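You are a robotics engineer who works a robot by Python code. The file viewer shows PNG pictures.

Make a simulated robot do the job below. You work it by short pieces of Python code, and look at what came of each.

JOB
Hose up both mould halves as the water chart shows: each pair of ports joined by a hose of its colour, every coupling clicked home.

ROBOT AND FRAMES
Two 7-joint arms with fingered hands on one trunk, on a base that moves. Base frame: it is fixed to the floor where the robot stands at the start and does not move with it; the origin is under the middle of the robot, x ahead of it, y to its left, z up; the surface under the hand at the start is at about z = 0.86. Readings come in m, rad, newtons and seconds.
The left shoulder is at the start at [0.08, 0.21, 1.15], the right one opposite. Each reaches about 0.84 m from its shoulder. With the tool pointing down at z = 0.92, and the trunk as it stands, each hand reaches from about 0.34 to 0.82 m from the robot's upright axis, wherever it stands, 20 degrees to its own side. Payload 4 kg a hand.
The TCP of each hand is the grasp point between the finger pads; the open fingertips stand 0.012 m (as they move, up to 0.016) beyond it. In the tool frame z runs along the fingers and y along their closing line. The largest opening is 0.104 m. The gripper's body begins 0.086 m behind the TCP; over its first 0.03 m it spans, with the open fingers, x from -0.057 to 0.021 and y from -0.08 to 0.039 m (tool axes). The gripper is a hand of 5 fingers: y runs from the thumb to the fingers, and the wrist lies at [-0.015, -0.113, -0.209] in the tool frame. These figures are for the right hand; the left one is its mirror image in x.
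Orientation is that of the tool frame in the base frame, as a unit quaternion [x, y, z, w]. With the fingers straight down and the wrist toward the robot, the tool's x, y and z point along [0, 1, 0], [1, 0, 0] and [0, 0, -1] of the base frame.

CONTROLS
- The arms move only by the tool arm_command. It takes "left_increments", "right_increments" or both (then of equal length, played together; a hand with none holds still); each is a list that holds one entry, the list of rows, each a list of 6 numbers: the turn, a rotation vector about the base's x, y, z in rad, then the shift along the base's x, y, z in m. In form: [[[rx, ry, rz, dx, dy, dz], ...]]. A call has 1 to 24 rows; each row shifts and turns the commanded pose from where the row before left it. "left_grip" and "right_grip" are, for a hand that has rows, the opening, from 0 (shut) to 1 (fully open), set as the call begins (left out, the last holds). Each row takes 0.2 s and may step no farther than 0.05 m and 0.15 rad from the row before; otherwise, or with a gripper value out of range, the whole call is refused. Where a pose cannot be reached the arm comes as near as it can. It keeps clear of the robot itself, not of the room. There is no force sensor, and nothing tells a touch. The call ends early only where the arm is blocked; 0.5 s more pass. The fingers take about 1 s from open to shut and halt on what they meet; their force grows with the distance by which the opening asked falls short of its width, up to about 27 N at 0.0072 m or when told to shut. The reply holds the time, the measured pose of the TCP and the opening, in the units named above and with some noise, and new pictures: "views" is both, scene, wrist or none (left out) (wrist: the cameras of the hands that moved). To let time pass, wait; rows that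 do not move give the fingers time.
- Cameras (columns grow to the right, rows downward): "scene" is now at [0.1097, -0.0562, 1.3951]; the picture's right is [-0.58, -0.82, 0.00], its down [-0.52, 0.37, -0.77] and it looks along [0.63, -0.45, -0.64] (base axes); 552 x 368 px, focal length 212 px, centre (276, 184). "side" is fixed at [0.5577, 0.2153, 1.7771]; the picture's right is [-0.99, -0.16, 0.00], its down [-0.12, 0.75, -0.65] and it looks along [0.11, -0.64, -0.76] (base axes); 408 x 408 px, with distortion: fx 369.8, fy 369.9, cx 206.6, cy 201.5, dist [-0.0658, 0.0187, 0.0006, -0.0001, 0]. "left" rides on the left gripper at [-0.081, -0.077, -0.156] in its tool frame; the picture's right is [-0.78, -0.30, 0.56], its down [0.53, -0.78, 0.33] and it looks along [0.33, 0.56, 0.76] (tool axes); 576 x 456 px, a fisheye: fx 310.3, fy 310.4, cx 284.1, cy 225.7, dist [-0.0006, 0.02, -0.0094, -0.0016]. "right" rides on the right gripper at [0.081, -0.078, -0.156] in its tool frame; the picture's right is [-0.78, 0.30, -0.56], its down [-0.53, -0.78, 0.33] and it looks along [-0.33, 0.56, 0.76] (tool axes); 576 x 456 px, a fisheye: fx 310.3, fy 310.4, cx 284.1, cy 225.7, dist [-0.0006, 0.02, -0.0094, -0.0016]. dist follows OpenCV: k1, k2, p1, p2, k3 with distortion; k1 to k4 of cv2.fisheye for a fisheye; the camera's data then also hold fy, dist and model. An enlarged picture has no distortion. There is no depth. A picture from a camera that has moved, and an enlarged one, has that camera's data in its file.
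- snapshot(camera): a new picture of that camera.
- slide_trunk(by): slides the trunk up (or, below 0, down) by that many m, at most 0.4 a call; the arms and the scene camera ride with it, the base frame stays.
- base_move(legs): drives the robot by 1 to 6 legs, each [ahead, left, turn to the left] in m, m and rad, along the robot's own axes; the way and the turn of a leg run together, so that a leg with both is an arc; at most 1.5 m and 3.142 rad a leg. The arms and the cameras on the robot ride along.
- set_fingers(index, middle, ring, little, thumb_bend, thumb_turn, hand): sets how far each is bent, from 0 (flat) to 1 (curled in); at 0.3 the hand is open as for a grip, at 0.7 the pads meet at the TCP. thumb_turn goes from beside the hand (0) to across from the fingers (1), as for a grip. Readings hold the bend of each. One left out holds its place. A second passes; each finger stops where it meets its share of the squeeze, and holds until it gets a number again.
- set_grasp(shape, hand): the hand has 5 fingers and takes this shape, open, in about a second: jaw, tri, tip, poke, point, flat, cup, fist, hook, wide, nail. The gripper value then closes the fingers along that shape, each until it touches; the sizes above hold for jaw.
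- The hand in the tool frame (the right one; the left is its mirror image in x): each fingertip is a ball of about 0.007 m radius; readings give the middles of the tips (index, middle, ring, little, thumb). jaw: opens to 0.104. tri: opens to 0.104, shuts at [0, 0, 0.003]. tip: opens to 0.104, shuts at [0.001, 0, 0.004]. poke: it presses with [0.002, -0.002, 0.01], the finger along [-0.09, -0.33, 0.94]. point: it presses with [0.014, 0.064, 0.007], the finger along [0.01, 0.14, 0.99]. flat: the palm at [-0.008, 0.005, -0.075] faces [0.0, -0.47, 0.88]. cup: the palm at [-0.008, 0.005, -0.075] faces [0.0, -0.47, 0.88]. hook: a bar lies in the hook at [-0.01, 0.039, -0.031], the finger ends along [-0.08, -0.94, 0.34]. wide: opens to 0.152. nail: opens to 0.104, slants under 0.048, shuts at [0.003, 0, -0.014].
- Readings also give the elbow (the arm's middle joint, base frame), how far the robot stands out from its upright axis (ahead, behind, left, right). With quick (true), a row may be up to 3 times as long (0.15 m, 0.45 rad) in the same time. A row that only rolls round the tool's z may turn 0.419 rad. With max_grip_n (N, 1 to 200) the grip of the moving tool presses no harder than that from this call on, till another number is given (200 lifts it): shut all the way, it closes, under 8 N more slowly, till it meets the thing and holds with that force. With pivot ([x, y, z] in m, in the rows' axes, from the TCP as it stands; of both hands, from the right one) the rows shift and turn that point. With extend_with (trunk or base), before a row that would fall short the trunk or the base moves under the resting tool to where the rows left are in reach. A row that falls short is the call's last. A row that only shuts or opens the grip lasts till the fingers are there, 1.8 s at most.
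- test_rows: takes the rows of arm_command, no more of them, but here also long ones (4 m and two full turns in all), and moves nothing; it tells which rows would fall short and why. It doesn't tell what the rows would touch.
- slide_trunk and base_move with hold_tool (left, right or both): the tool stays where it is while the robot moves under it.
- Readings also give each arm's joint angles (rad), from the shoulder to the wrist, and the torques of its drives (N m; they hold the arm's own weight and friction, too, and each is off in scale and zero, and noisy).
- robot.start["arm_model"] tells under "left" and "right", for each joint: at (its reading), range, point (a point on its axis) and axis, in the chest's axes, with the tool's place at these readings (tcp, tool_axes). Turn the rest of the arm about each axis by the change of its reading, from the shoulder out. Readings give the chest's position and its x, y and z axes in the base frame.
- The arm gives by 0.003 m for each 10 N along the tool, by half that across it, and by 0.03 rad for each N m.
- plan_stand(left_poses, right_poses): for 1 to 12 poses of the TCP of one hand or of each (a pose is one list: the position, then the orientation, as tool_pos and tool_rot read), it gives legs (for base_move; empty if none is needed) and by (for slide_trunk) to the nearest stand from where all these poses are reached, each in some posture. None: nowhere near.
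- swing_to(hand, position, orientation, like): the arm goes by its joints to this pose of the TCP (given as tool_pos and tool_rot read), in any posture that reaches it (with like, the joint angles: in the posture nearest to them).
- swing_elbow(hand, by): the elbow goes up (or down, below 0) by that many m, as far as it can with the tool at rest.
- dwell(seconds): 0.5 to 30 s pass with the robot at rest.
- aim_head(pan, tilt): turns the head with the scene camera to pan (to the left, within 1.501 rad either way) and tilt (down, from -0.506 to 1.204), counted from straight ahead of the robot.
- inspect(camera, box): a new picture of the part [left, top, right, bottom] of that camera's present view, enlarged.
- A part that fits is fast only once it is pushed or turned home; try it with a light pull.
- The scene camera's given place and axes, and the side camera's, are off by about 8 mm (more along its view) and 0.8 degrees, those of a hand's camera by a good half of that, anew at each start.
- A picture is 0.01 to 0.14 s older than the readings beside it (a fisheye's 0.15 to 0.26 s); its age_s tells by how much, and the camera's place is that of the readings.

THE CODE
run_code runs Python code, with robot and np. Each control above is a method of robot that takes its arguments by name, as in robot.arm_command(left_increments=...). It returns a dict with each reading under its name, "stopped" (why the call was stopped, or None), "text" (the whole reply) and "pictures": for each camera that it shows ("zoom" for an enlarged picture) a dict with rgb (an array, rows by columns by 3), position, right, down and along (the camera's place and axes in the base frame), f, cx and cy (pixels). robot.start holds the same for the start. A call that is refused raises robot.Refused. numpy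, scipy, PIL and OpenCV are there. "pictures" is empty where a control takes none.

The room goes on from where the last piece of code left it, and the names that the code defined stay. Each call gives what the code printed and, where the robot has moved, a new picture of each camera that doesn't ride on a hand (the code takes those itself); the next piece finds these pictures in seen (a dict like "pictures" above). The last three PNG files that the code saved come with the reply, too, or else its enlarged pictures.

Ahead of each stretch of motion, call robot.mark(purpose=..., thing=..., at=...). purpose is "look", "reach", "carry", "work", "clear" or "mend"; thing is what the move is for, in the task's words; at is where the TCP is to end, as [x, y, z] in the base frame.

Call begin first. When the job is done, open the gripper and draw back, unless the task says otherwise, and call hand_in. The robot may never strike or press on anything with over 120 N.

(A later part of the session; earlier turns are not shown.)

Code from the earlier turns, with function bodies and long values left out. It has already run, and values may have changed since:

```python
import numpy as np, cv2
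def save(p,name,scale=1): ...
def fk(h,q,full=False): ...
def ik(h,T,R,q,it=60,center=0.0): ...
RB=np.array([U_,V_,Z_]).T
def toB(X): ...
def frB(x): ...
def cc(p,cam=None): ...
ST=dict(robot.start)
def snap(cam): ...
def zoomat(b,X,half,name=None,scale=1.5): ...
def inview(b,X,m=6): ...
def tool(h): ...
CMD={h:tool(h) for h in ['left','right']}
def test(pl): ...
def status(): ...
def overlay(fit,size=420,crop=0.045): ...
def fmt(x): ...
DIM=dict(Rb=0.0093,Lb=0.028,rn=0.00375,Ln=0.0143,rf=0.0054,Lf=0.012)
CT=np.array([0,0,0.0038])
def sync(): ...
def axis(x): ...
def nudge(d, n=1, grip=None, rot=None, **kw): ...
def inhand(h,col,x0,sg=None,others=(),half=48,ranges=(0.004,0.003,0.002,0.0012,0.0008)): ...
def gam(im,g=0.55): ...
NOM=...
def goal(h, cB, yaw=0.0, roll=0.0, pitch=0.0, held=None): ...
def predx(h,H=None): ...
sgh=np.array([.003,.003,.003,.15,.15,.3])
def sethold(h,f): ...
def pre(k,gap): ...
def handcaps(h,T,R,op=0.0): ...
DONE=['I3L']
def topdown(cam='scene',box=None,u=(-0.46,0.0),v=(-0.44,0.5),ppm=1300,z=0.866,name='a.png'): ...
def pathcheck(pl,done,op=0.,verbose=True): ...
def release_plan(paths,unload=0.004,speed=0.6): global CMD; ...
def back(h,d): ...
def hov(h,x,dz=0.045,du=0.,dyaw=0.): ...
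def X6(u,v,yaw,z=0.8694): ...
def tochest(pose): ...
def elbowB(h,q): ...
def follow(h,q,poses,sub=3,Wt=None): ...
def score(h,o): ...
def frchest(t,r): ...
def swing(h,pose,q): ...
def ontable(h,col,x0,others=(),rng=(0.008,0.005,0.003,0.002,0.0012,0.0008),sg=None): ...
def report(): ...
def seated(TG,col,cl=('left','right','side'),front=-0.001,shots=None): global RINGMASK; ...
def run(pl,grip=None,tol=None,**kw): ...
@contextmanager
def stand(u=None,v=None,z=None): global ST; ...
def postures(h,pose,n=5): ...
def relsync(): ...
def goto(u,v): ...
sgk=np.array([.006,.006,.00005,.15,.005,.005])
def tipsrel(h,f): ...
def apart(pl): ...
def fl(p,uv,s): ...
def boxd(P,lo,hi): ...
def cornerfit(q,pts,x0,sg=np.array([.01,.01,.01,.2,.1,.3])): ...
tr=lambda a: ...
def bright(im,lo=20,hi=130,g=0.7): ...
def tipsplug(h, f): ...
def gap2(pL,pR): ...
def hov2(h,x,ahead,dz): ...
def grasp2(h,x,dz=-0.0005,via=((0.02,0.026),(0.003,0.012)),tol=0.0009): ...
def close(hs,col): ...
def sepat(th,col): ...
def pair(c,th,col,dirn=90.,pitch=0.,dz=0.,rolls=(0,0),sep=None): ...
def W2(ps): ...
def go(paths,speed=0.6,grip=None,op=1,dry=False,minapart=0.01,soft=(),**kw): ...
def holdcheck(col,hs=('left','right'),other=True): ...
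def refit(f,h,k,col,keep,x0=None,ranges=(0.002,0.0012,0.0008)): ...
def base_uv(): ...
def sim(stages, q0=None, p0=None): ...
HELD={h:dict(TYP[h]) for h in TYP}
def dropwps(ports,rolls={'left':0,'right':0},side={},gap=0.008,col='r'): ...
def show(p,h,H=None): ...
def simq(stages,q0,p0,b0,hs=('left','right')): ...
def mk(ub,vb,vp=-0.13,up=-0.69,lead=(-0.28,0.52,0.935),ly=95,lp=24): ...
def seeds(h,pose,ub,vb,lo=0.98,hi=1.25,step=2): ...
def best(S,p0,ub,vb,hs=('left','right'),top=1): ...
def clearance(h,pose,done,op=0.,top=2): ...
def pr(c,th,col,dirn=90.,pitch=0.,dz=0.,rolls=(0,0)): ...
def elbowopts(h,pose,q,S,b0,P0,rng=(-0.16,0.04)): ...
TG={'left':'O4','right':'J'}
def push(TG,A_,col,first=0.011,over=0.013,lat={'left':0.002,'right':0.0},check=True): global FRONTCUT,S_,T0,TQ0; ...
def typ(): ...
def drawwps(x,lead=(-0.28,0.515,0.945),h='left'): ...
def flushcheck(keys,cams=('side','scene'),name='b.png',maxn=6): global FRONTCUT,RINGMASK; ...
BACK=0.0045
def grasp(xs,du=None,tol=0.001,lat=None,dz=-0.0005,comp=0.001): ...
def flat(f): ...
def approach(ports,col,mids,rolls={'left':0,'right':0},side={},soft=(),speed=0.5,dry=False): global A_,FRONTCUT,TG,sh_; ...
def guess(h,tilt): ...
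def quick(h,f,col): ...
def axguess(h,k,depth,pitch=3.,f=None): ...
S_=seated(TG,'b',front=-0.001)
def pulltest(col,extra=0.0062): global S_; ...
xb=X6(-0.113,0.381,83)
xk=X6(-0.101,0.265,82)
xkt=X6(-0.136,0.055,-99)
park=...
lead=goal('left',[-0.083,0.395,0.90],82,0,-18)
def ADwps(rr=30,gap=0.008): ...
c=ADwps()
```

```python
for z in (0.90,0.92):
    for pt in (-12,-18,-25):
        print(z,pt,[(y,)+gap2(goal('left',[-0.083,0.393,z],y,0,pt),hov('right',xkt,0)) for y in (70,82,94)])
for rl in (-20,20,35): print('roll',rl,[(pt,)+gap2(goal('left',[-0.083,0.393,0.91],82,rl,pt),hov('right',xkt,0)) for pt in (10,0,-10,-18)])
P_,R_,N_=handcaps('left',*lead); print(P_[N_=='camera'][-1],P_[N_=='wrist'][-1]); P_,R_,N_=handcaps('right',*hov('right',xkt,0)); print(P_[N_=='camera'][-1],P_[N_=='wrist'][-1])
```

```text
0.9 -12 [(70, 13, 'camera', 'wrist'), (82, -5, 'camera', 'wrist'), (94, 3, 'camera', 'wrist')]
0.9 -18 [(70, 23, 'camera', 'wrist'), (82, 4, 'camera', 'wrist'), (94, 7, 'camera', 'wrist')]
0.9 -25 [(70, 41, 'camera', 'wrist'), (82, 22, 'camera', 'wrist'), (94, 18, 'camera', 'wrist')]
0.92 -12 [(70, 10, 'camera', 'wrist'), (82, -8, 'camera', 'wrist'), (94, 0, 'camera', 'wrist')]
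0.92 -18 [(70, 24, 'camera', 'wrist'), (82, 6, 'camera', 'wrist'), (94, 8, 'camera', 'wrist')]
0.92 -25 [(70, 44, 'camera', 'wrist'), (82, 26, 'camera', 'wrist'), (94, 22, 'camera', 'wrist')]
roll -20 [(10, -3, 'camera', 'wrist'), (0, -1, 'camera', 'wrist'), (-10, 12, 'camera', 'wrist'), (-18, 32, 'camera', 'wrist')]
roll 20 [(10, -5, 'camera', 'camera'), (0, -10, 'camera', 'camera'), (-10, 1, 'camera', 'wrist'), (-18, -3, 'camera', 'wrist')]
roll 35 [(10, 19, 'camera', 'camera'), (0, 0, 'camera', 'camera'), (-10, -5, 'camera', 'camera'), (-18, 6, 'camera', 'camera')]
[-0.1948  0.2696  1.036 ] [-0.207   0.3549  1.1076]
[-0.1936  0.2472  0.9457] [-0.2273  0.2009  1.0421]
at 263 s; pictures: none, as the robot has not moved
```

```python
rel={'left':[back('left',[-0.012,0.0,0.025]),goal('left',[-0.07,-0.065,1.05],8),goal('left',[-0.13,-0.01,1.07],45)],
     'right':[back('right',[-0.012,0.0,0.025]),goal('right',[-0.07,-0.215,1.05],-8),goal('right',[-0.14,-0.35,1.08],-35)]}
pl=release_plan(rel,unload=0.005); pathcheck(pl,DONE,1); t=test(pl)['text']; print(t[:60]); assert 'every row is in reach' in t
robot.mark(purpose='clear',thing='blue hose IN 4 - G',at=rel['left'][-1][0].tolist())
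r=run(pl,grip={'left':0.31,'right':0.31})
robot.mark(purpose='reach',thing='blue hose that lies against the black one',at=hov('left',xb,0.0)[0].tolist())
goto(-0.69,0.205); status()
td=topdown('side',name='a.png'); _=flushcheck(['I4','G','I3','O4'])
```

```text
left 15 rows [(6, 'plug I4', 'index', 0), (8, 'face', 'thumb', 0), (15, 'plug I3', 'thumb', 0), (21, 'hose I3L', 'thumb', 0)]
right 15 rows [(4, 'face', 'thumb', 0), (5, 'plug G', 'index', 0), (13, 'plug H', 'thumb', 0), (21, 'hose HM', 'thumb', 0)]
hands apart 54
every row is in reach
left fingertips at the last pose, as n
base [-0.697   0.2034] 0.23
left tcp [-0.1475  0.3237  1.0751] err mm [0. 0. 0.] rot err deg [0. 0. 0.] w 0.0339 elbow [-0.4   0.62  1.25] q [ 0.67  1.44 -1.6   1.88  0.63 -1.2   0.32]
right tcp [-0.1566 -0.0044  1.0857] err mm [0. 0. 0.] rot err deg [0. 0. 0.] w 0.0312 elbow [-0.49 -0.28  1.24] q [ 1.09  1.41 -1.55  1.96  0.91 -0.92 -0.21]
I4 front mm [-0.2  0.1 -0.1] sd 0.31 yaw -0.9 pitch 0.9 [(60, 60), (0, 0)]
G front mm [-0.1 -0.1  0.1] sd 0.29 yaw 0.6 pitch -0.8 [(61, 61), (0, 0)]
I3 front mm [-0.4  0.3 -0. ] sd 0.29 yaw -1.6 pitch 0.4 [(64, 64), (11, 11)]
O4 front mm [-0.2  0.2 -0.2] sd 0.28 yaw -1.0 pitch 1.1 [(59, 59), (29, 29)]
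at 270 s; pictures: scene, side, a.png, b.png
```

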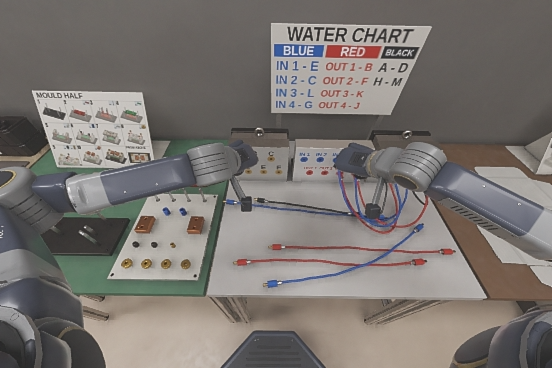

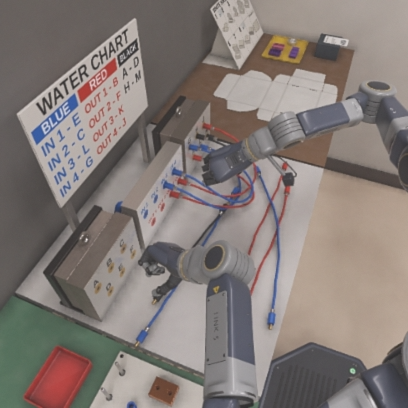

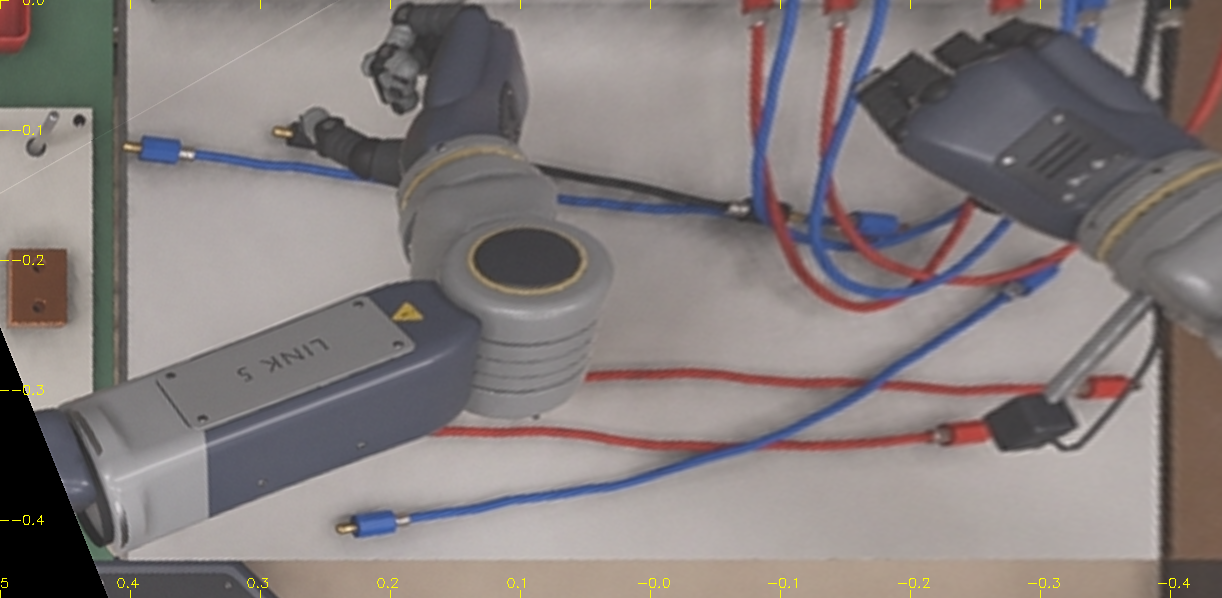

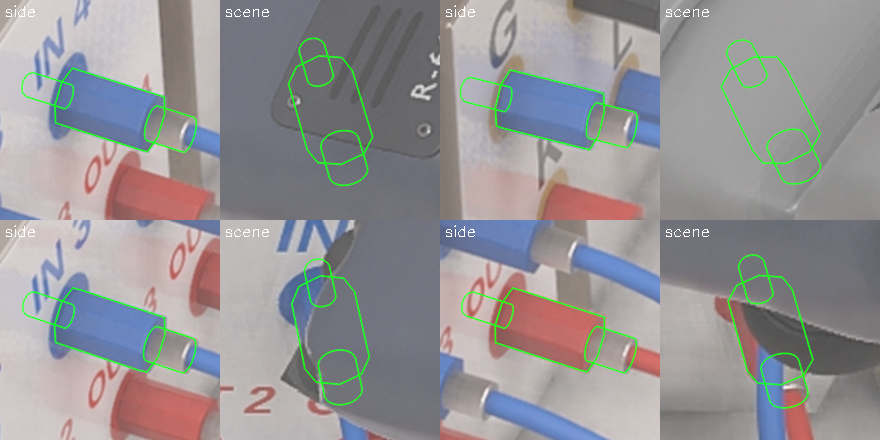

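```python
xb=X6(-0.115,0.379,84); ph=hov('left',xb,0.05,du=-0.005); b0=base_uv()
lead=goal('left',[-0.083,0.393,0.905],82,-15,-18)
S=[{'left':[hov('left',xb,0)]+park+[hov('left',X6(-0.25,0.35,100),0.045),hov('left',xk,0.045),hov('left',xk,0)]},{'left':[goal('left',[-0.095,0.30,0.885],82,0,0),lead]},W2(c)]
o=best(S,{'left':ph,'right':CMD['right']},*b0,hs=('left',),top=2); ql=o['left'][3]
def swingclear(h,q1,q0=None):
    q0=np.array(ST[h+'_joint angles']) if q0 is None else q0; o='left' if h=='right' else 'right'
    ps=[frchest(*fk(h,q0*(1-f)+np.array(q1)*f)) for f in np.linspace(0,1,21)]
    cl=min(clearance(h,p,DONE,1,1)[0] for p in ps); ap=min((gap2(p,CMD[o]) if h=='left' else gap2(CMD[o],p)) for p in ps); print('swing',h,cl,'apart',ap,[toB(p[0]).round(2).tolist() for p in ps[::4]]); return min(cl[0],ap[0])
swingclear('left',ql)
```

```text
-0.6970472912024605 0.20343650523782975 left ((0.11), (1.02), [((0.11), (1.34), (0.99)), ((0.63), (1.33), (1.04)), ((0.63), (1.12), (1.01))], ([ 0.12,  0.56, -0.8 ,  1.34, -0.47, -1.44,  0.3 ]), ([ 0.51,  0.87, -0.79,  1.16,  1.18, -1.14, -1.68]))
-0.6970472912024605 0.20343650523782975 left ((0.04), (1.04), [((0.04), (1.39), (1.0)), ((0.61), (1.34), (1.06)), ((0.63), (0.95), (1.04))], ([ 0.26,  0.68, -1.08,  1.34, -0.31, -1.49,  0.42]), ([ 0.64,  1.02, -1.14,  1.16,  1.43, -0.97, -1.63]))
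swing left (40, 'face', 'index') apart (140, 'camera', 'index') [[-0.15, 0.33, 1.08], [-0.11, 0.3, 1.1], [-0.08, 0.3, 1.09], [-0.07, 0.32, 1.06], [-0.08, 0.34, 1.0], [-0.12, 0.37, 0.92]]
at 270 s; pictures: none, as the robot has not moved
```

```python
swing('left',ph,ql)
f1=ontable('left','b',xb,sg=sgk); save(overlay(f1),'b.png'); xl=flat(f1)
assert np.linalg.norm(xl[:2]-xb[:2])<0.008 and f1['inl'][0][0]>60
grasp({'left':xl}); F=close(['left'],'b'); print(fmt(F['left']['x']))
```

```text
left u -0.1144 v 0.3799 z 0.8694 yaw 83.1 pitch 0.2 roll -0.3 [(79, 83)] [-0.  0.]
left pinch error mm [-1.3  0.6 -0.7]
left w 0.0113 tilt 40.4 side 2.1 index [ 0.7 13.3 -0.4] thumb [ -0.6 -12.5   0.4] [(42, 42)]
u -0.1155 v 0.3761 z 0.8710 yaw 80.9 pitch -0.3 roll 0.1
at 276 s; pictures: scene, side, b.png, a.png
```

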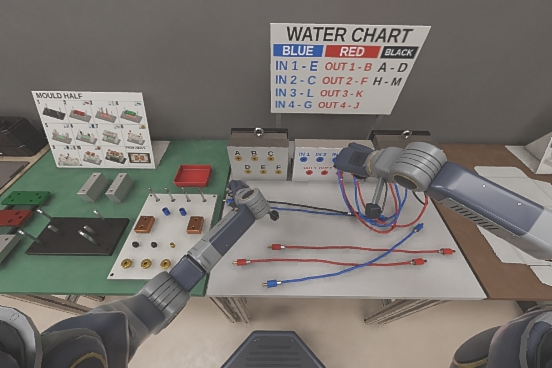

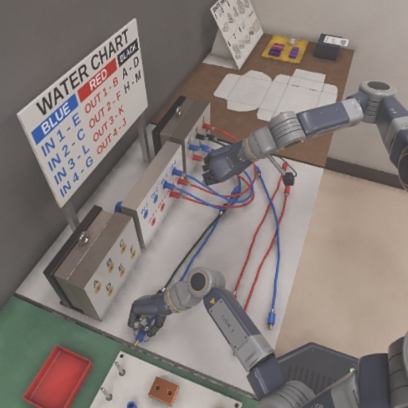

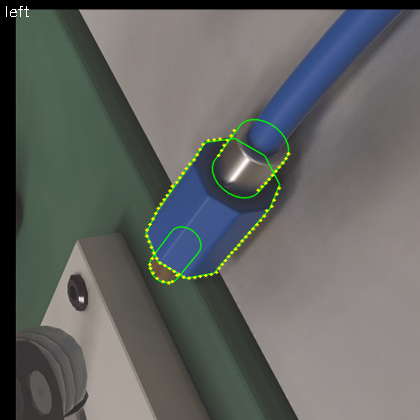

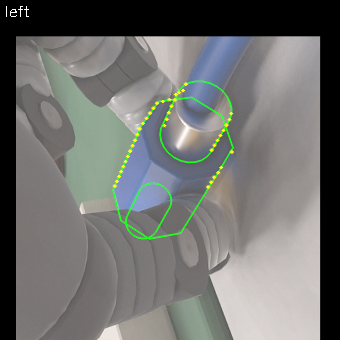

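```python
def tablehold(h,x):
    T,R=tool(h); a=RB@axis(x); HELD[h]=dict(ct=R.T@(frB(x[:3])-T),at=NOM[h]['at'].copy())
sync(); tablehold('left',xl); print(HELD['left'])
park=[goal('left',[-0.125,0.376,0.90],86,0,12),goal('left',[-0.20,0.363,0.935],95,0,22),goal('left',[-0.252,0.358,0.90],101,0,12),goal('left',[-0.256,0.362,0.8702],101,0,0)]
robot.mark(purpose='carry',thing='left end of the blue hose, off the black hose',at=park[-1][0].tolist())
r=go({'left':park},speed=0.5,op=0); status()
td=topdown('side',name='a.png')
```

```text
{'ct': array([0.0022, 0.0003, 0.007 ]), 'at': array([0.766 , 0.    , 0.6428])}
left 14 rows [(35, 'table', 'middle', 13), (62, 'green low', 'thumb', 0), (74, 'green posts', 'thumb', 0)]
hands apart 131
left tcp [-0.254   0.3554  0.8729] err mm [ 1.1 -0.5 -1.3] rot err deg [-0.14  0.05 -0.01] w 0.0112 elbow [-0.55  0.43  0.99] q [ 0.02  0.29 -0.83  1.48 -0.71 -1.74  0.62]
right tcp [-0.1578 -0.0055  1.0827] err mm [ 0.2 -0.1 -0.4] rot err deg [ 0.02  0.02 -0.  ] w 0.0312 elbow [-0.5  -0.28  1.23] q [ 1.09  1.41 -1.55  1.96  0.91 -0.92 -0.21]
at 280 s; pictures: scene, side, a.png
```

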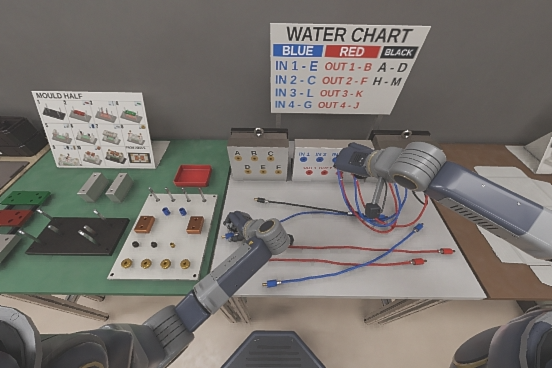

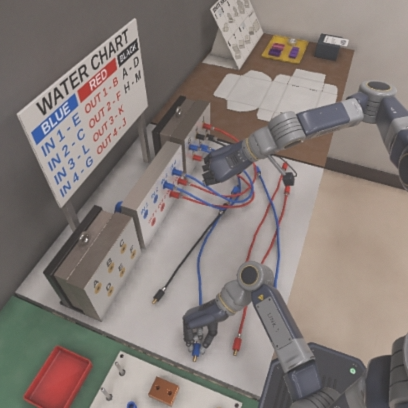

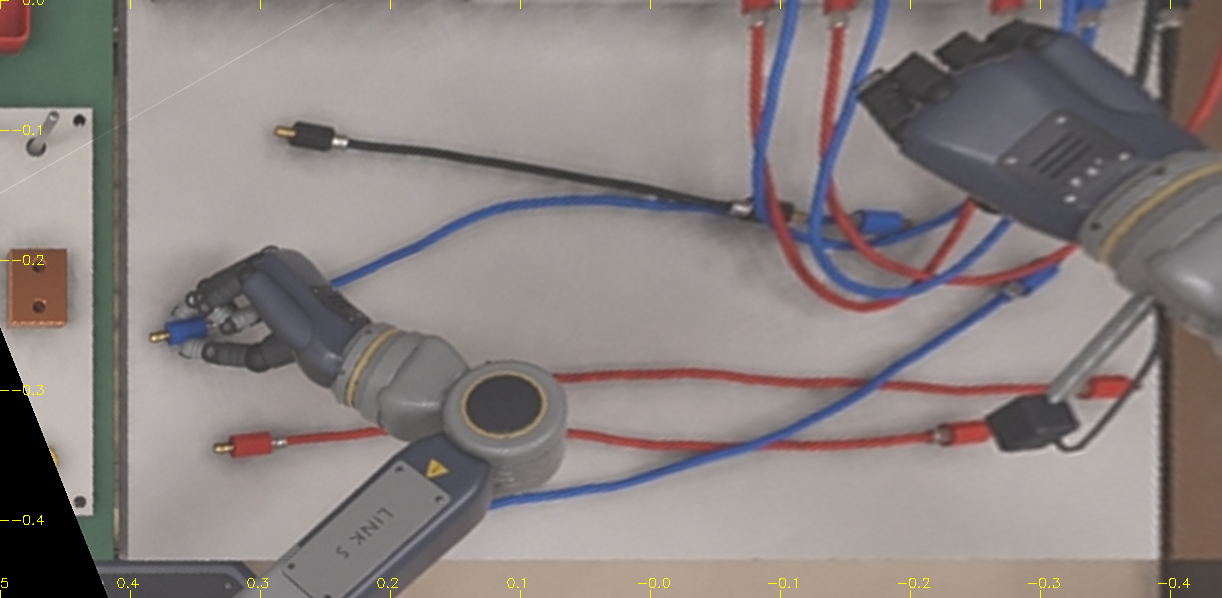

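```python
xk=X6(-0.104,0.262,82); sync()
W={'left':[back('left',[0,0,0.03]),hov('left',X6(-0.2,0.31,92),0.06),hov('left',xk,0.045)]}
pl=release_plan(W,unload=0.0); pathcheck(pl,DONE,1); print(score('left',follow('left',ST['left_joint angles'],pl['left'][1])))
pl={'left':(pl['left'][0][1:],pl['left'][1][1:])}
robot.mark(purpose='reach',thing='black hose for A - D',at=hov('left',xk,0.0)[0].tolist())
pl['left'][0].insert(0,[0.]*6); pl['left'][1].insert(0,CMD['left'])
r=run(pl,grip={'left':0.31}); typ()
f1=ontable('left','k',xk,sg=sgk,others=['side']); save(gam(overlay(f1),0.7),'a.png')
```

```text
left 12 rows [(34, 'table', 'middle', 0), (67, 'face', 'index', 11), (76, 'green low', 'index', 0), (129, 'hose I3L', 'camera', 11)]
{'s': np.float64(0.18323263562226716), 'mg': np.float64(0.2), 'j6': np.float64(1.48), 'elz': np.float64(0.99), 'inn': np.float64(0.18), 'err': np.float64(0.0), 'qend': array([-0.24,  0.77, -0.77,  1.01, -0.4 , -1.48,  0.5 ])}
left u -0.1063 v 0.2600 z 0.8694 yaw 79.8 pitch 0.6 roll 0.2 [(77, 85), (84, 92)] [ 0.  -0.  -1.   1.3]
at 284 s; pictures: scene, side, a.png
```

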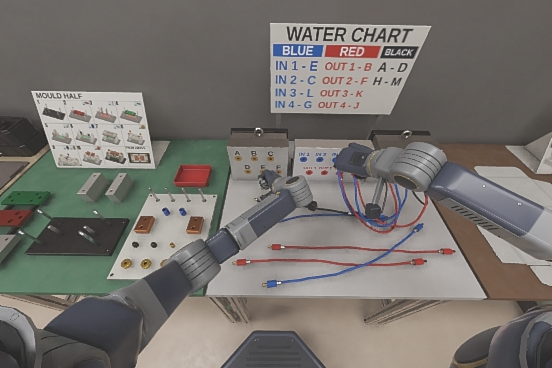

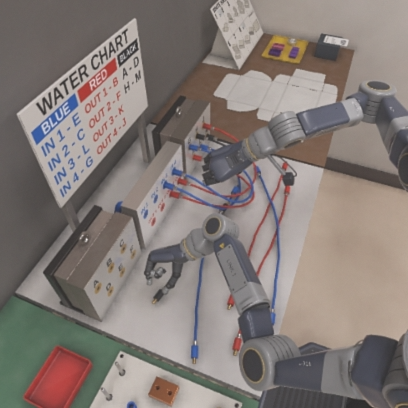

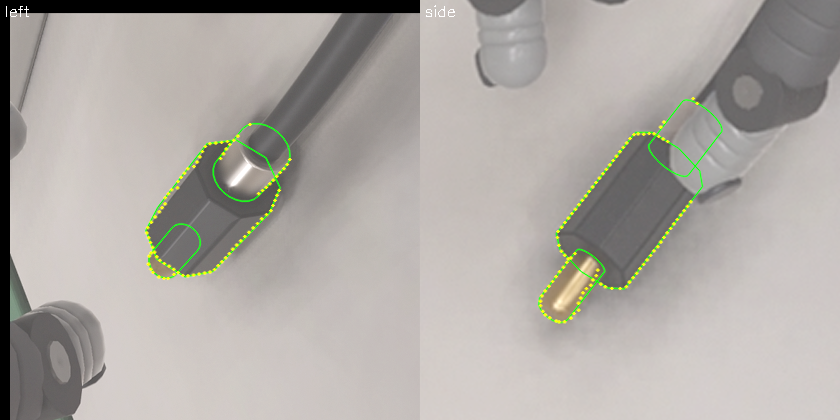

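```python
xl=flat(f1); grasp({'left':xl},comp=0.0006)
nudge({'left':[0,0,0]},n=4,grip={'left':0})
f=inhand('left','k',predx('left',NOM['left']),sgh,others=['side']); sethold('left',f); tipsplug('left',f); print(fmt(f['x'])); save(gam(overlay(f,400,0.035),0.6),'a.png')
sync()
lead=goal('left',[-0.075,0.412,0.905],85,-10,-20)
pull=[goal('left',[-0.09,0.275,0.885],82,0,8),goal('left',[-0.068,0.33,0.905],86,0,10),goal('left',[-0.068,0.385,0.91],86,-3,-2),lead]
xkt=X6(-0.125,0.075,-99); print(gap2(lead,hov('right',xkt,0)))
pl=go({'left':pull},speed=0.45,op=0,dry=True)
```

```text
left pinch error mm [-1.9  0.   1. ]
left w 0.0116 tilt 36.5 side -1.1 index [-5.2 11.8 -1.8] thumb [ -4.9 -13.9  -0.9] [(45, 45), (105, 111)]
u -0.1083 v 0.2605 z 0.8710 yaw 80.7 pitch 3.7 roll 4.6
(20, 'camera', 'wrist')
left 15 rows [(23, 'green posts', 'little', 14), (33, 'face', 'index', 7), (35, 'table', 'middle', 0)]
hands apart 88
every row is in reach
left fingertips at the last pose, as now bent (base frame): [[0.824, -0.09, 0.903], [0.816, -0.096, 0.966], [0.82, -0.082, 0.978], [0.825, -0.073, 0.986], [0.801, -0.08, 0.908]]
left {'s': np.float64(0.28056578258413084), 'mg': np.float64(0.61), 'j6': np.float64(1.31), 'elz': np.float64(1.05), 'inn': np.float64(0.18), 'err': np.float64(0.0), 'qend': array([ 0.21,  0.73, -0.55,  1.15,  0.07, -1.31,  0.02])}
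at 288 s; pictures: scene, side, a.png
```

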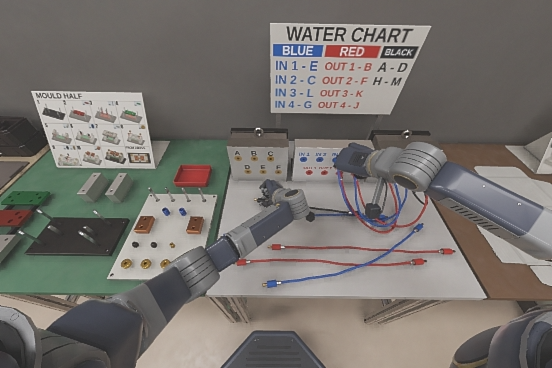

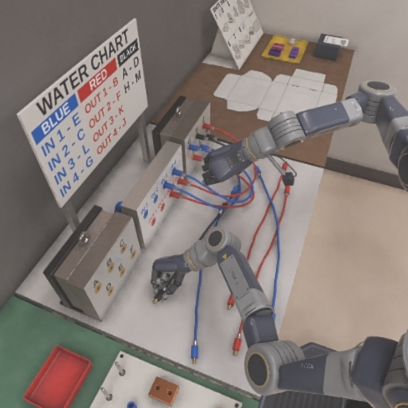

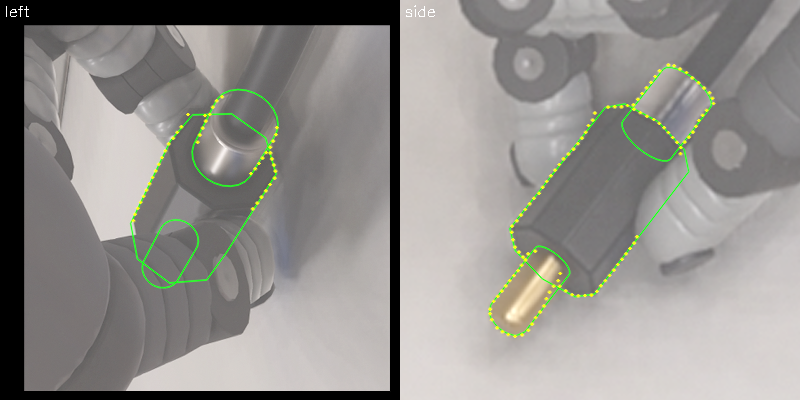

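```python
tablehold('left',xl); HELD['left']['ct']=(HELD['left']['ct']+f['ct'])/2
lead=goal('left',[-0.075,0.412,0.905],85,-10,-20)
pull=[goal('left',[-0.09,0.275,0.885],82,0,8),goal('left',[-0.068,0.33,0.905],86,0,10),goal('left',[-0.068,0.385,0.91],86,-3,-2),lead]
robot.mark(purpose='carry',thing='black hose for A - D, drawn out from under the fitted hoses',at=lead[0].tolist())
r=go({'left':pull},speed=0.45,op=0); status()
td=topdown('side',name='b.png'); td=topdown('scene',name='c.png')
f=inhand('left','k',predx('left'),sgh,others=['side']); tipsplug('left',f); print(fmt(f['x'])); save(gam(overlay(f,400,0.035),0.6),'a.png')
```

```text
left 16 rows [(26, 'green posts', 'little', 15), (34, 'face', 'index', 7), (35, 'table', 'middle', 0)]
hands apart 84
left tcp [-0.0746  0.4072  0.9082] err mm [ 1.2  1.2 -1.9] rot err deg [-0.07  0.28  0.42] w 0.0114 elbow [-0.44  0.46  1.05] q [ 0.2   0.74 -0.58  1.14  0.01 -1.34  0.05]
right tcp [-0.1578 -0.0052  1.0831] err mm [-0.2  0.5  0.3] rot err deg [-0.04 -0.02  0.  ] w 0.0312 elbow [-0.5  -0.28  1.24] q [ 1.09  1.41 -1.55  1.96  0.91 -0.92 -0.21]
left w 0.0114 tilt 34.9 side -1.2 index [-5.9 12.   1. ] thumb [ -5.6 -14.3   0.7] [(45, 48), (80, 88)]
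u -0.0740 v 0.4131 z 0.9026 yaw 85.8 pitch -14.9 roll 17.3
at 291 s; pictures: scene, side, b.png, c.png, a.png
```

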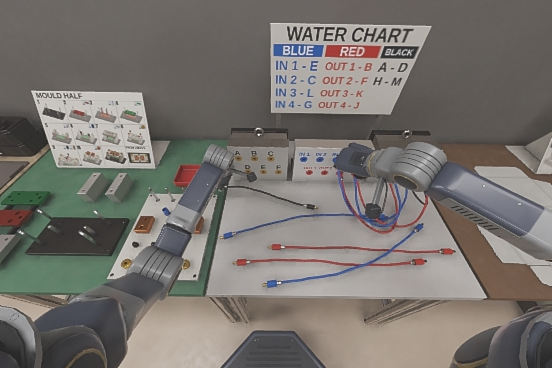

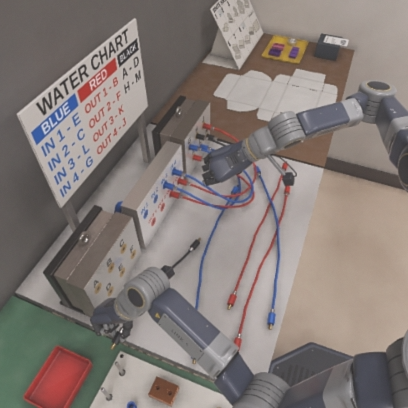

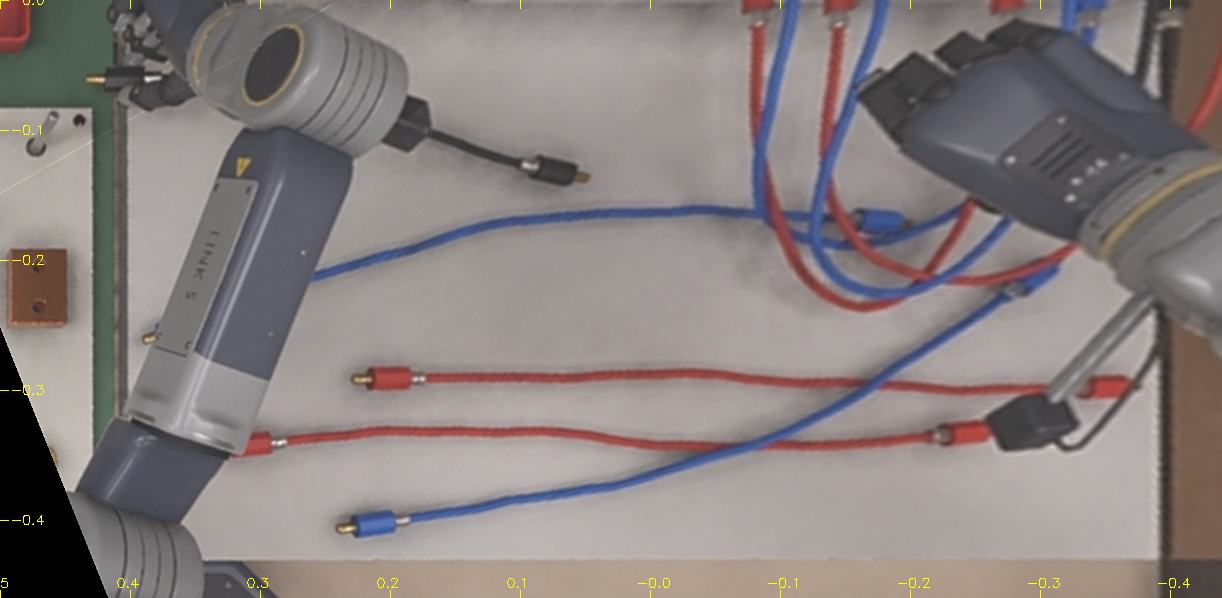

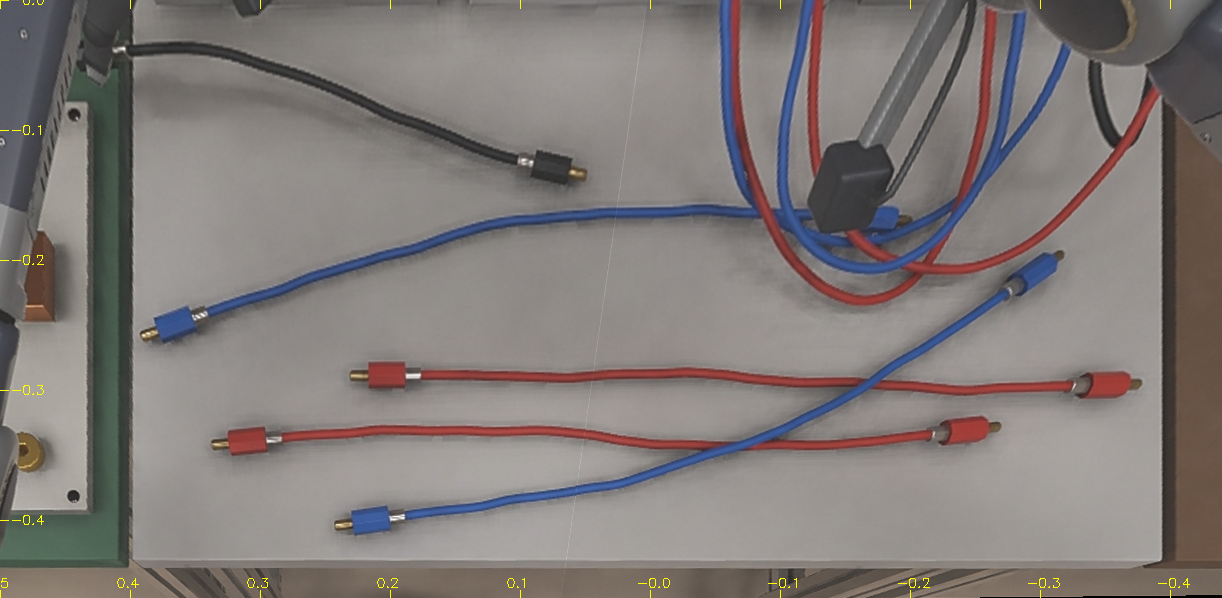

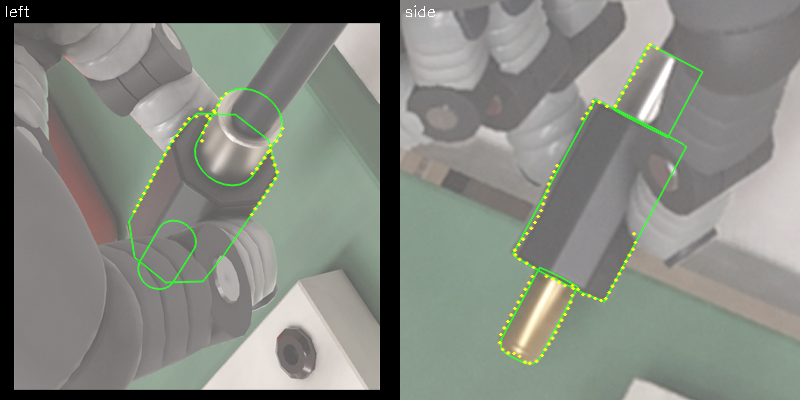

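```python
sethold('left',f)
xkt=X6(-0.131,0.075,-103); ph=hov2('right',xkt,0.022,0.045); b0=base_uv()
print(gap2(CMD['left'],ph),gap2(CMD['left'],hov2('right',xkt,0,0)))
def ADwps(rr=30,gap=0.008):
    return [(goal('left',[-0.078,0.41,0.95],80,-8,-14),goal('right',[-0.131,0.078,0.905],-98,0,2)),
       (goal('left',[-0.09,0.405,1.005],62,-4,-3),goal('right',[-0.125,0.085,0.975],-78,0,8)),
       pr([-0.115,0.27,1.03],48,'k',87,10,dz=0.015,rolls=(-3,3)),
       pr([-0.11,0.30,1.025],75,'k',90,10,dz=0.03,rolls=(-3,10)),
       (goal('left',[-0.085,0.365,1.025],2,-2,3),goal('right',[-0.085,0.255,0.97],-2,rr*0.7,8)),
       (goal('left',pre('A',gap)+[-0.012,0.004,0.012],0,0,1),goal('right',pre('D',gap)+[-0.012,-0.018,0.012],0,rr,2)),
       (goal('left',pre('A',gap),0,0,0),goal('right',pre('D',gap),0,rr,0))]
c=ADwps(); print([gap2(*p) for p in c])
S=[{'right':[hov2('right',xkt,0,0)]},W2(c)]
o=best(S,{'left':CMD['left'],'right':ph},*b0,hs=('right',),top=3); qr=o['right'][3]
print(simq([W2(c)],{'left':ST['left_joint angles']},CMD,b0,hs=('left',)))
swingclear('right',qr)
```

```text
(27, 'camera', 'camera') (4, 'camera', 'wrist')
[(14, 'camera', 'wrist'), (34, 'camera', 'wrist'), (124, 'camera', 'camera'), (109, 'index', 'index'), (64, 'index', 'index'), (32, 'index', 'ring'), (14, 'index', 'ring')]
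-0.6970472912024605 0.20343650523782975 right ((0.25), (1.05), [((0.32), (1.61), (1.05)), ((0.37), (0.35), (1.03))], ([-0.07,  0.72, -0.78,  1.1 , -0.43, -1.71,  0.64]), ([ 0.04,  0.81, -0.9 ,  0.7 ,  2.12, -0.55, -2.22]))
-0.6970472912024605 0.20343650523782975 right ((-0.54), (1.18), [((0.34), (1.59), (1.16)), ((0.4), (-0.44), (1.12))], ([ 0.1 ,  1.22, -1.78,  1.1 ,  0.53, -1.68,  1.16]), ([ 0.13,  0.99, -1.5 ,  0.7 , -0.18,  0.44,  0.58]))
-0.6970472912024605 0.20343650523782975 right ((-0.54), (1.14), [((0.29), (1.63), (1.13)), ((0.34), (-0.44), (1.13))], ([ 0.12,  1.07, -1.55,  1.1 ,  0.28, -1.74,  1.03]), ([ 0.13,  1.05, -1.67,  0.7 ,  0.13,  0.44,  0.43]))
{'left': [{'s': np.float64(0.3968956044816655), 'mg': np.float64(0.59), 'j6': np.float64(1.2), 'elz': np.float64(1.02), 'inn': np.float64(0.26), 'err': np.float64(0.0), 'qend': array([ 0.47,  0.86, -0.7 ,  1.14,  1.13, -1.2 , -1.66])}]}
swing right (20, 'face', 'index') apart (6, 'camera', 'camera') [[-0.16, -0.0, 1.09], [-0.1, 0.01, 1.1], [-0.06, 0.02, 1.09], [-0.05, 0.04, 1.05], [-0.08, 0.05, 0.99], [-0.13, 0.06, 0.92]]
at 291 s; pictures: none, as the robot has not moved
```

```python
for yw in (-103,-98,-94):
    x_=X6(-0.131,0.075,yw); print(yw,[(rl,pt)+gap2(goal('left',[-0.074,0.413,0.905],85,rl,pt),hov2('right',x_,0,0)) for rl,pt in [(-10,-15),(-18,-15),(-10,-20),(-18,-19)]])
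print(gap2(CMD['left'],goal('left',[-0.074,0.413,0.903],85.8,-10,-15)),show(CMD['left'],'left',HELD['left']))
pm=goal('right',[-0.175,0.035,0.985],-85); S=[{'right':[hov2('right',X6(-0.131,0.075,-98),0.022,0.045),hov2('right',X6(-0.131,0.075,-98),0,0)]},W2(c)]
o=best(S,{'left':CMD['left'],'right':pm},*b0,hs=('right',),top=2); qr=o['right'][3]; swingclear('right',qr)
```

```text
-103 [(-10, -15, 6, 'camera', 'wrist'), (-18, -15, 20, 'camera', 'wrist'), (-10, -20, 19, 'camera', 'wrist'), (-18, -19, 30, 'camera', 'wrist')]
-98 [(-10, -15, 21, 'camera', 'wrist'), (-18, -15, 34, 'camera', 'wrist'), (-10, -20, 33, 'camera', 'wrist'), (-18, -19, 44, 'camera', 'wrist')]
-94 [(-10, -15, 32, 'camera', 'wrist'), (-18, -15, 46, 'camera', 'wrist'), (-10, -20, 44, 'camera', 'wrist'), (-18, -19, 56, 'camera', 'wrist')]
(-67, 'wrist', 'wrist') ([-0.075, 0.412, 0.904], np.float64(85.3), np.float64(-14.8))
-0.6970472912024605 0.20343650523782975 right ((0.3), (1.02), [((0.33), (1.57), (1.02)), ((0.38), (0.4), (1.02))], ([ 0.19,  0.52, -0.84,  1.7 , -0.43, -1.69,  0.17]), ([ 0.03,  0.8 , -0.86,  0.7 ,  2.08, -0.56, -2.21]))
-0.6970472912024605 0.20343650523782975 right ((0.26), (1.0), [((0.38), (1.52), (1.01)), ((0.43), (0.61), (1.0))], ([-0.01,  0.44, -0.55,  1.7 , -0.55, -1.63,  0.06]), ([-0.05,  0.75, -0.59,  0.7 ,  1.83, -0.63, -2.16]))
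swing right (69, 'hose I3L', 'index') apart (103, 'camera', 'camera') [[-0.16, -0.0, 1.09], [-0.12, 0.03, 1.1], [-0.1, 0.05, 1.11], [-0.1, 0.05, 1.08], [-0.13, 0.05, 1.04], [-0.18, 0.04, 0.99]]
at 291 s; pictures: none, as the robot has not moved
```

```python
q_,e,mg=ik('right',*tochest(pm),np.array([0.09,0.48,-0.7,1.7,-0.49,-1.66,0.11])); print(e,q_.round(2),elbowB('right',q_)); assert swingclear('right',q_)>25
robot.mark(purpose='reach',thing='other coupling of the black hose',at=hov('right',xkt,0.0)[0].tolist())
swing('right',pm,q_)
r=go({'right':[hov2('right',X6(-0.131,0.075,-97),0.015,0.045)]},speed=0.5)
f2=ontable('right','k',xkt,sg=np.array([.006,.006,.0002,.15,.02,.15])); save(gam(overlay(f2),0.7),'a.png')
```

```text
2.0836796207653252e-09 [ 0.09  0.47 -0.7   1.7  -0.49 -1.66  0.11] [-0.4928 -0.0305  1.0096]
swing right (70, 'hose I3L', 'index') apart (103, 'camera', 'camera') [[-0.16, -0.0, 1.09], [-0.12, 0.04, 1.11], [-0.1, 0.06, 1.12], [-0.1, 0.06, 1.1], [-0.12, 0.06, 1.05], [-0.18, 0.04, 0.99]]
right 6 rows [(68, 'hose I3L', 'index', 0), (78, 'table', 'middle', 5), (87, 'face', 'index', 5)]
hands apart 33
right u -0.1309 v 0.0739 z 0.8694 yaw -103.3 pitch -2.8 roll 2.3 [(71, 87)] [-0. -0.]
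at 296 s; pictures: scene, side, a.png
```

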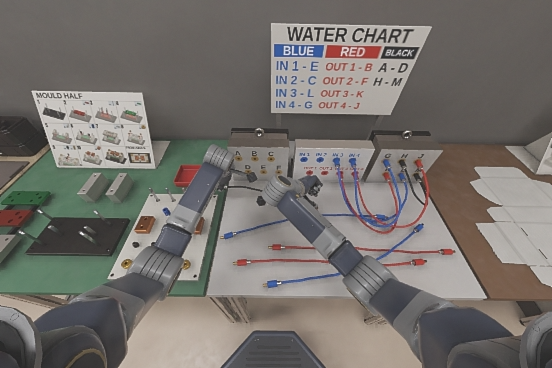

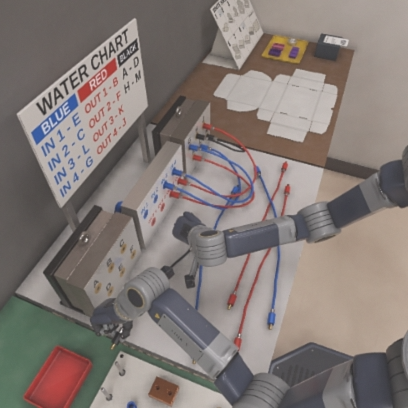

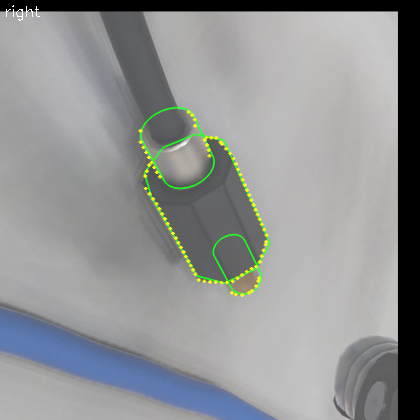

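```python
xr=flat(f2); xr[3]=np.radians(-98); xr[1]+=0.0005
sync(); keepL=CMD['left']
r=go({'right':[hov2('right',xr,0.008,0.022),hov2('right',xr,0.002,0.01),hov2('right',xr,0,-0.0016)]},speed=0.28)
T,R=tool('right'); a=axis(xr); e=toB(T+R@CT)-(xr[:3]-a*BACK+[0,0,-0.0004]); print('pinch error',(e*1000).round(1))
if abs(e[2])>0.001 or abs(e@a)>0.0025 or np.linalg.norm(e[:2])>0.0035: nudge({'right':-e}); print('corrected')
F=close(['right'],'k'); print(fmt(F['right']['x']))
```

```text
right 6 rows [(32, 'table', 'middle', 5), (74, 'hose I3L', 'little', 0), (85, 'face', 'index', 3)]
hands apart 23
pinch error [ 1.6 -0.4  0.5]
right w 0.0214 tilt 44.6 side 2.8 index [-7.7 12.2 -3.7] thumb [ -8.9 -13.   -1.7] [(24, 32)]
u -0.1287 v 0.0719 z 0.8720 yaw -95.1 pitch -4.6 roll -28.9
at 301 s; pictures: scene, side, a.png
```

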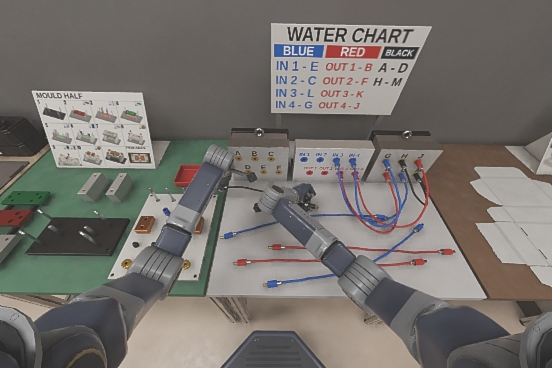

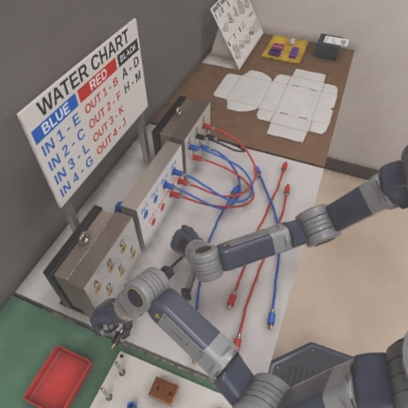

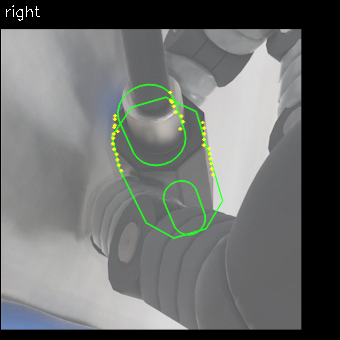

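```python
x0=xr.copy(); x0[0]+=0.002; x0[3]=np.radians(-98)
f=inhand('right','k',x0,np.array([.003,.003,.0008,.1,.05,.12])); tipsplug('right',f); print(fmt(f['x']))
b=snap('right'); p=zoomat(b,frB(xr[:3]),48); save(np.hstack([cv2.resize(bright(p['rgb'],15,150,0.7),(560,560)),cv2.resize(gam(overlay(f,400,0.035),0.6),(560,560))]),'a.png')
print(np.array(ST['right_fingertips']).round(4),ST['right_grip_width'])
```

```text
right w 0.0214 tilt 48.8 side -1.1 index [-8.4  9.9 -2.6] thumb [ -8.2 -15.4  -0.5] [(36, 42)]
u -0.1270 v 0.0719 z 0.8698 yaw -98.9 pitch -8.8 roll -14.8
[[ 0.0019  0.0128  0.0025]
 [-0.0081 -0.0032 -0.0601]
 [-0.025  -0.0065 -0.0645]
 [-0.0365 -0.0066 -0.07  ]
 [ 0.0005 -0.0125  0.001 ]] 0.0214
at 301 s; pictures: a.png
```

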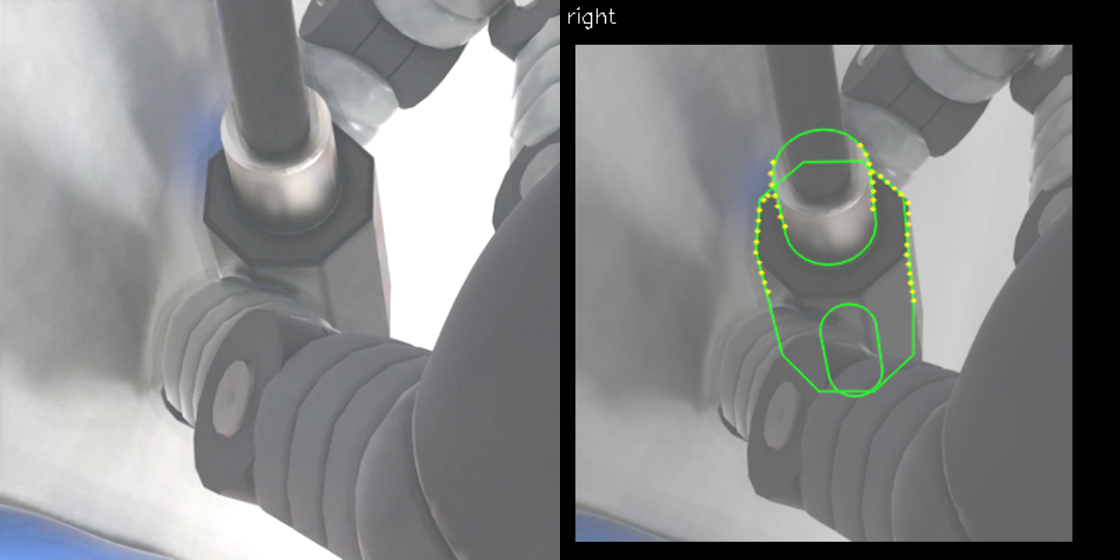

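```python
print(DIM, p['rgb'].shape)
save(cv2.resize(bright(p['rgb'],15,120,0.8),None,fx=2.2,fy=2.2,interpolation=cv2.INTER_CUBIC),'a.png')
pL=zoomat(snap('left'),frB(xr[:3]),60) if inview(snap('left'),frB(xr[:3]),10) else None; print(pL is None)
save(gam(zoomat(snap('scene'),frB(xr[:3]),30)['rgb'],0.6),'b.png')
```

```text
{'Rb': 0.0093, 'Lb': 0.028, 'rn': 0.00375, 'Ln': 0.0143, 'rf': 0.0054, 'Lf': 0.012} (576, 576, 3)
True
at 301 s; pictures: a.png, b.png
```

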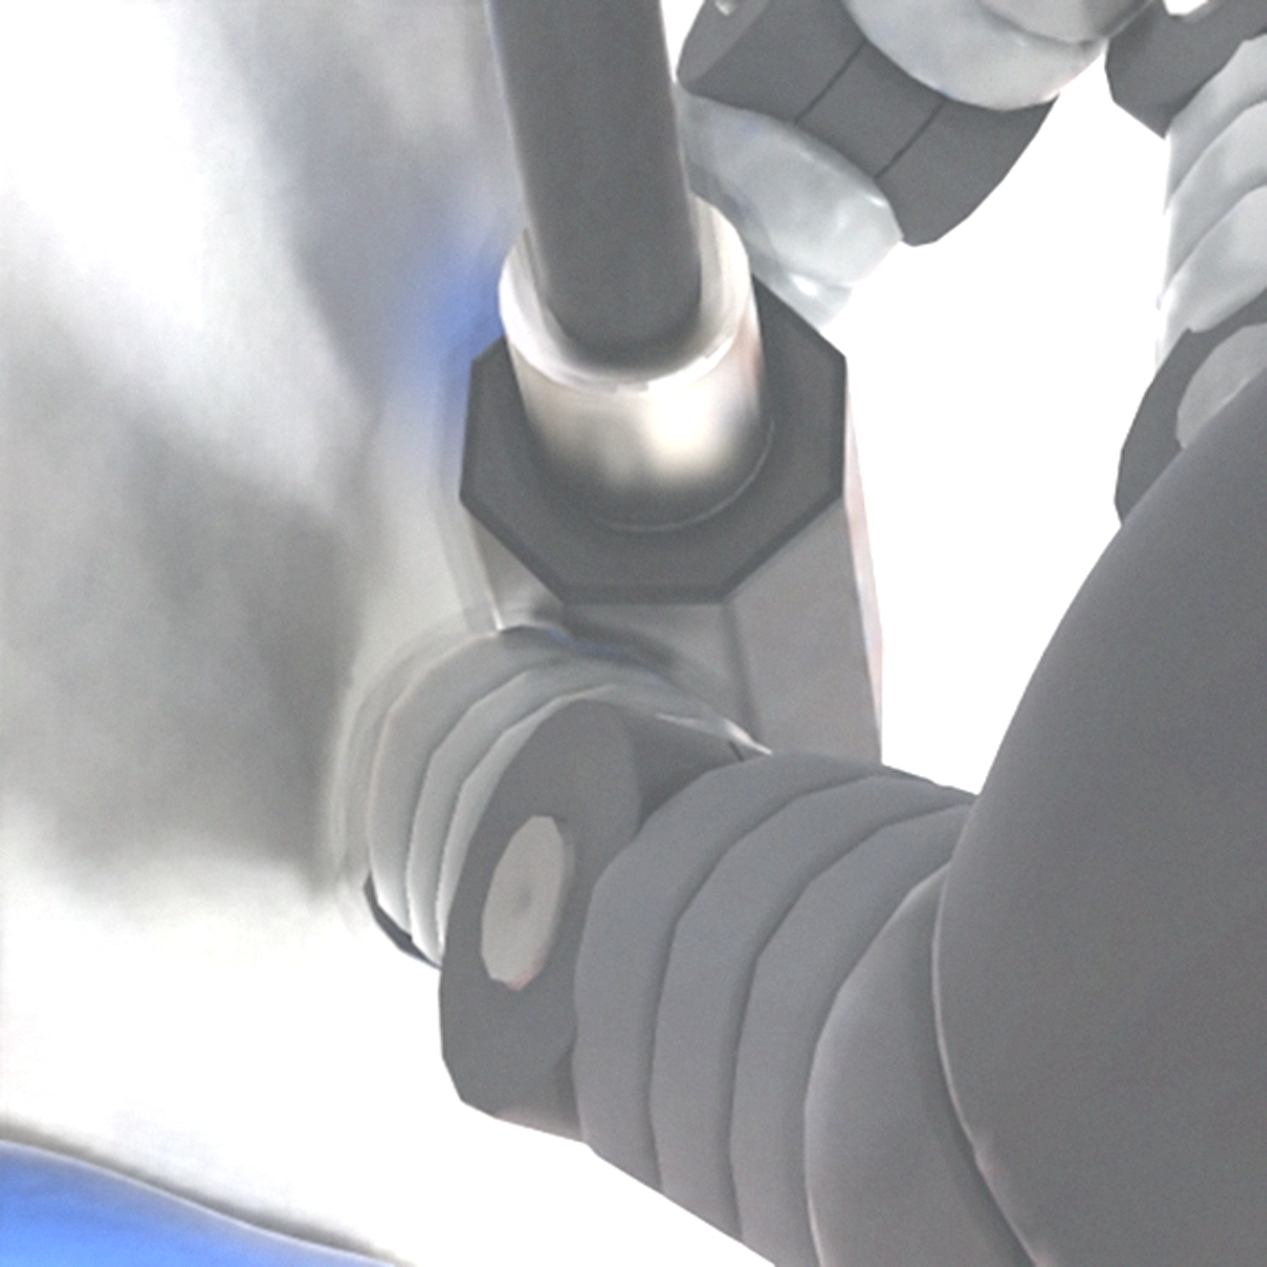

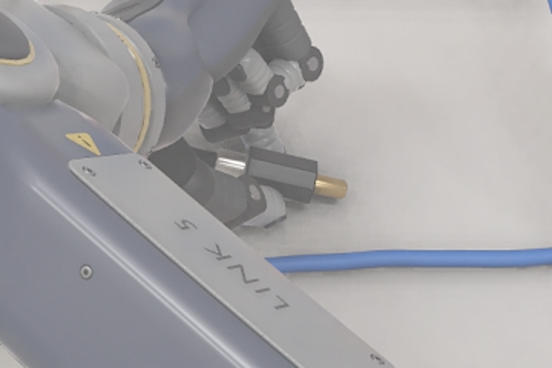

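```python
pts=[(0,np.array(a)/2.2) for a in [(472,360),(460,497),(564,603),(724,602),(843,497),(846,357)]]
xc=cornerfit(cc(p),pts,f['x'],sg=np.array([.01,.01,.002,.2,.3,.4]))
f=inhand('right','k',xc,np.array([.002,.002,.001,.06,.1,.04]),others=['scene'],ranges=(0.003,0.002,0.0012,0.0008)); tipsplug('right',f); print(fmt(f['x']),f['sh']*1000,f['ct']*1000)
save(gam(overlay(f,450,0.035),0.6),'a.png')
```

```text
[6, 5, 4, 3, 2, 1] u -0.1286 v 0.0757 z 0.8718 yaw -97.4 pitch -8.2 roll -13.6 rms 0.37 [0.0005 0.0009 0.0005]
right w 0.0214 tilt 49.8 side 1.3 index [-5.4 11.3 -3.3] thumb [ -6.3 -14.   -1.3] [(40, 43), (63, 86)]
u -0.1278 v 0.0744 z 0.8709 yaw -96.5 pitch -9.8 roll -16.2 [-0.      0.0001 -0.9009  0.5515] [-4.3264  1.6069  4.7009]
at 301 s; pictures: a.png
```

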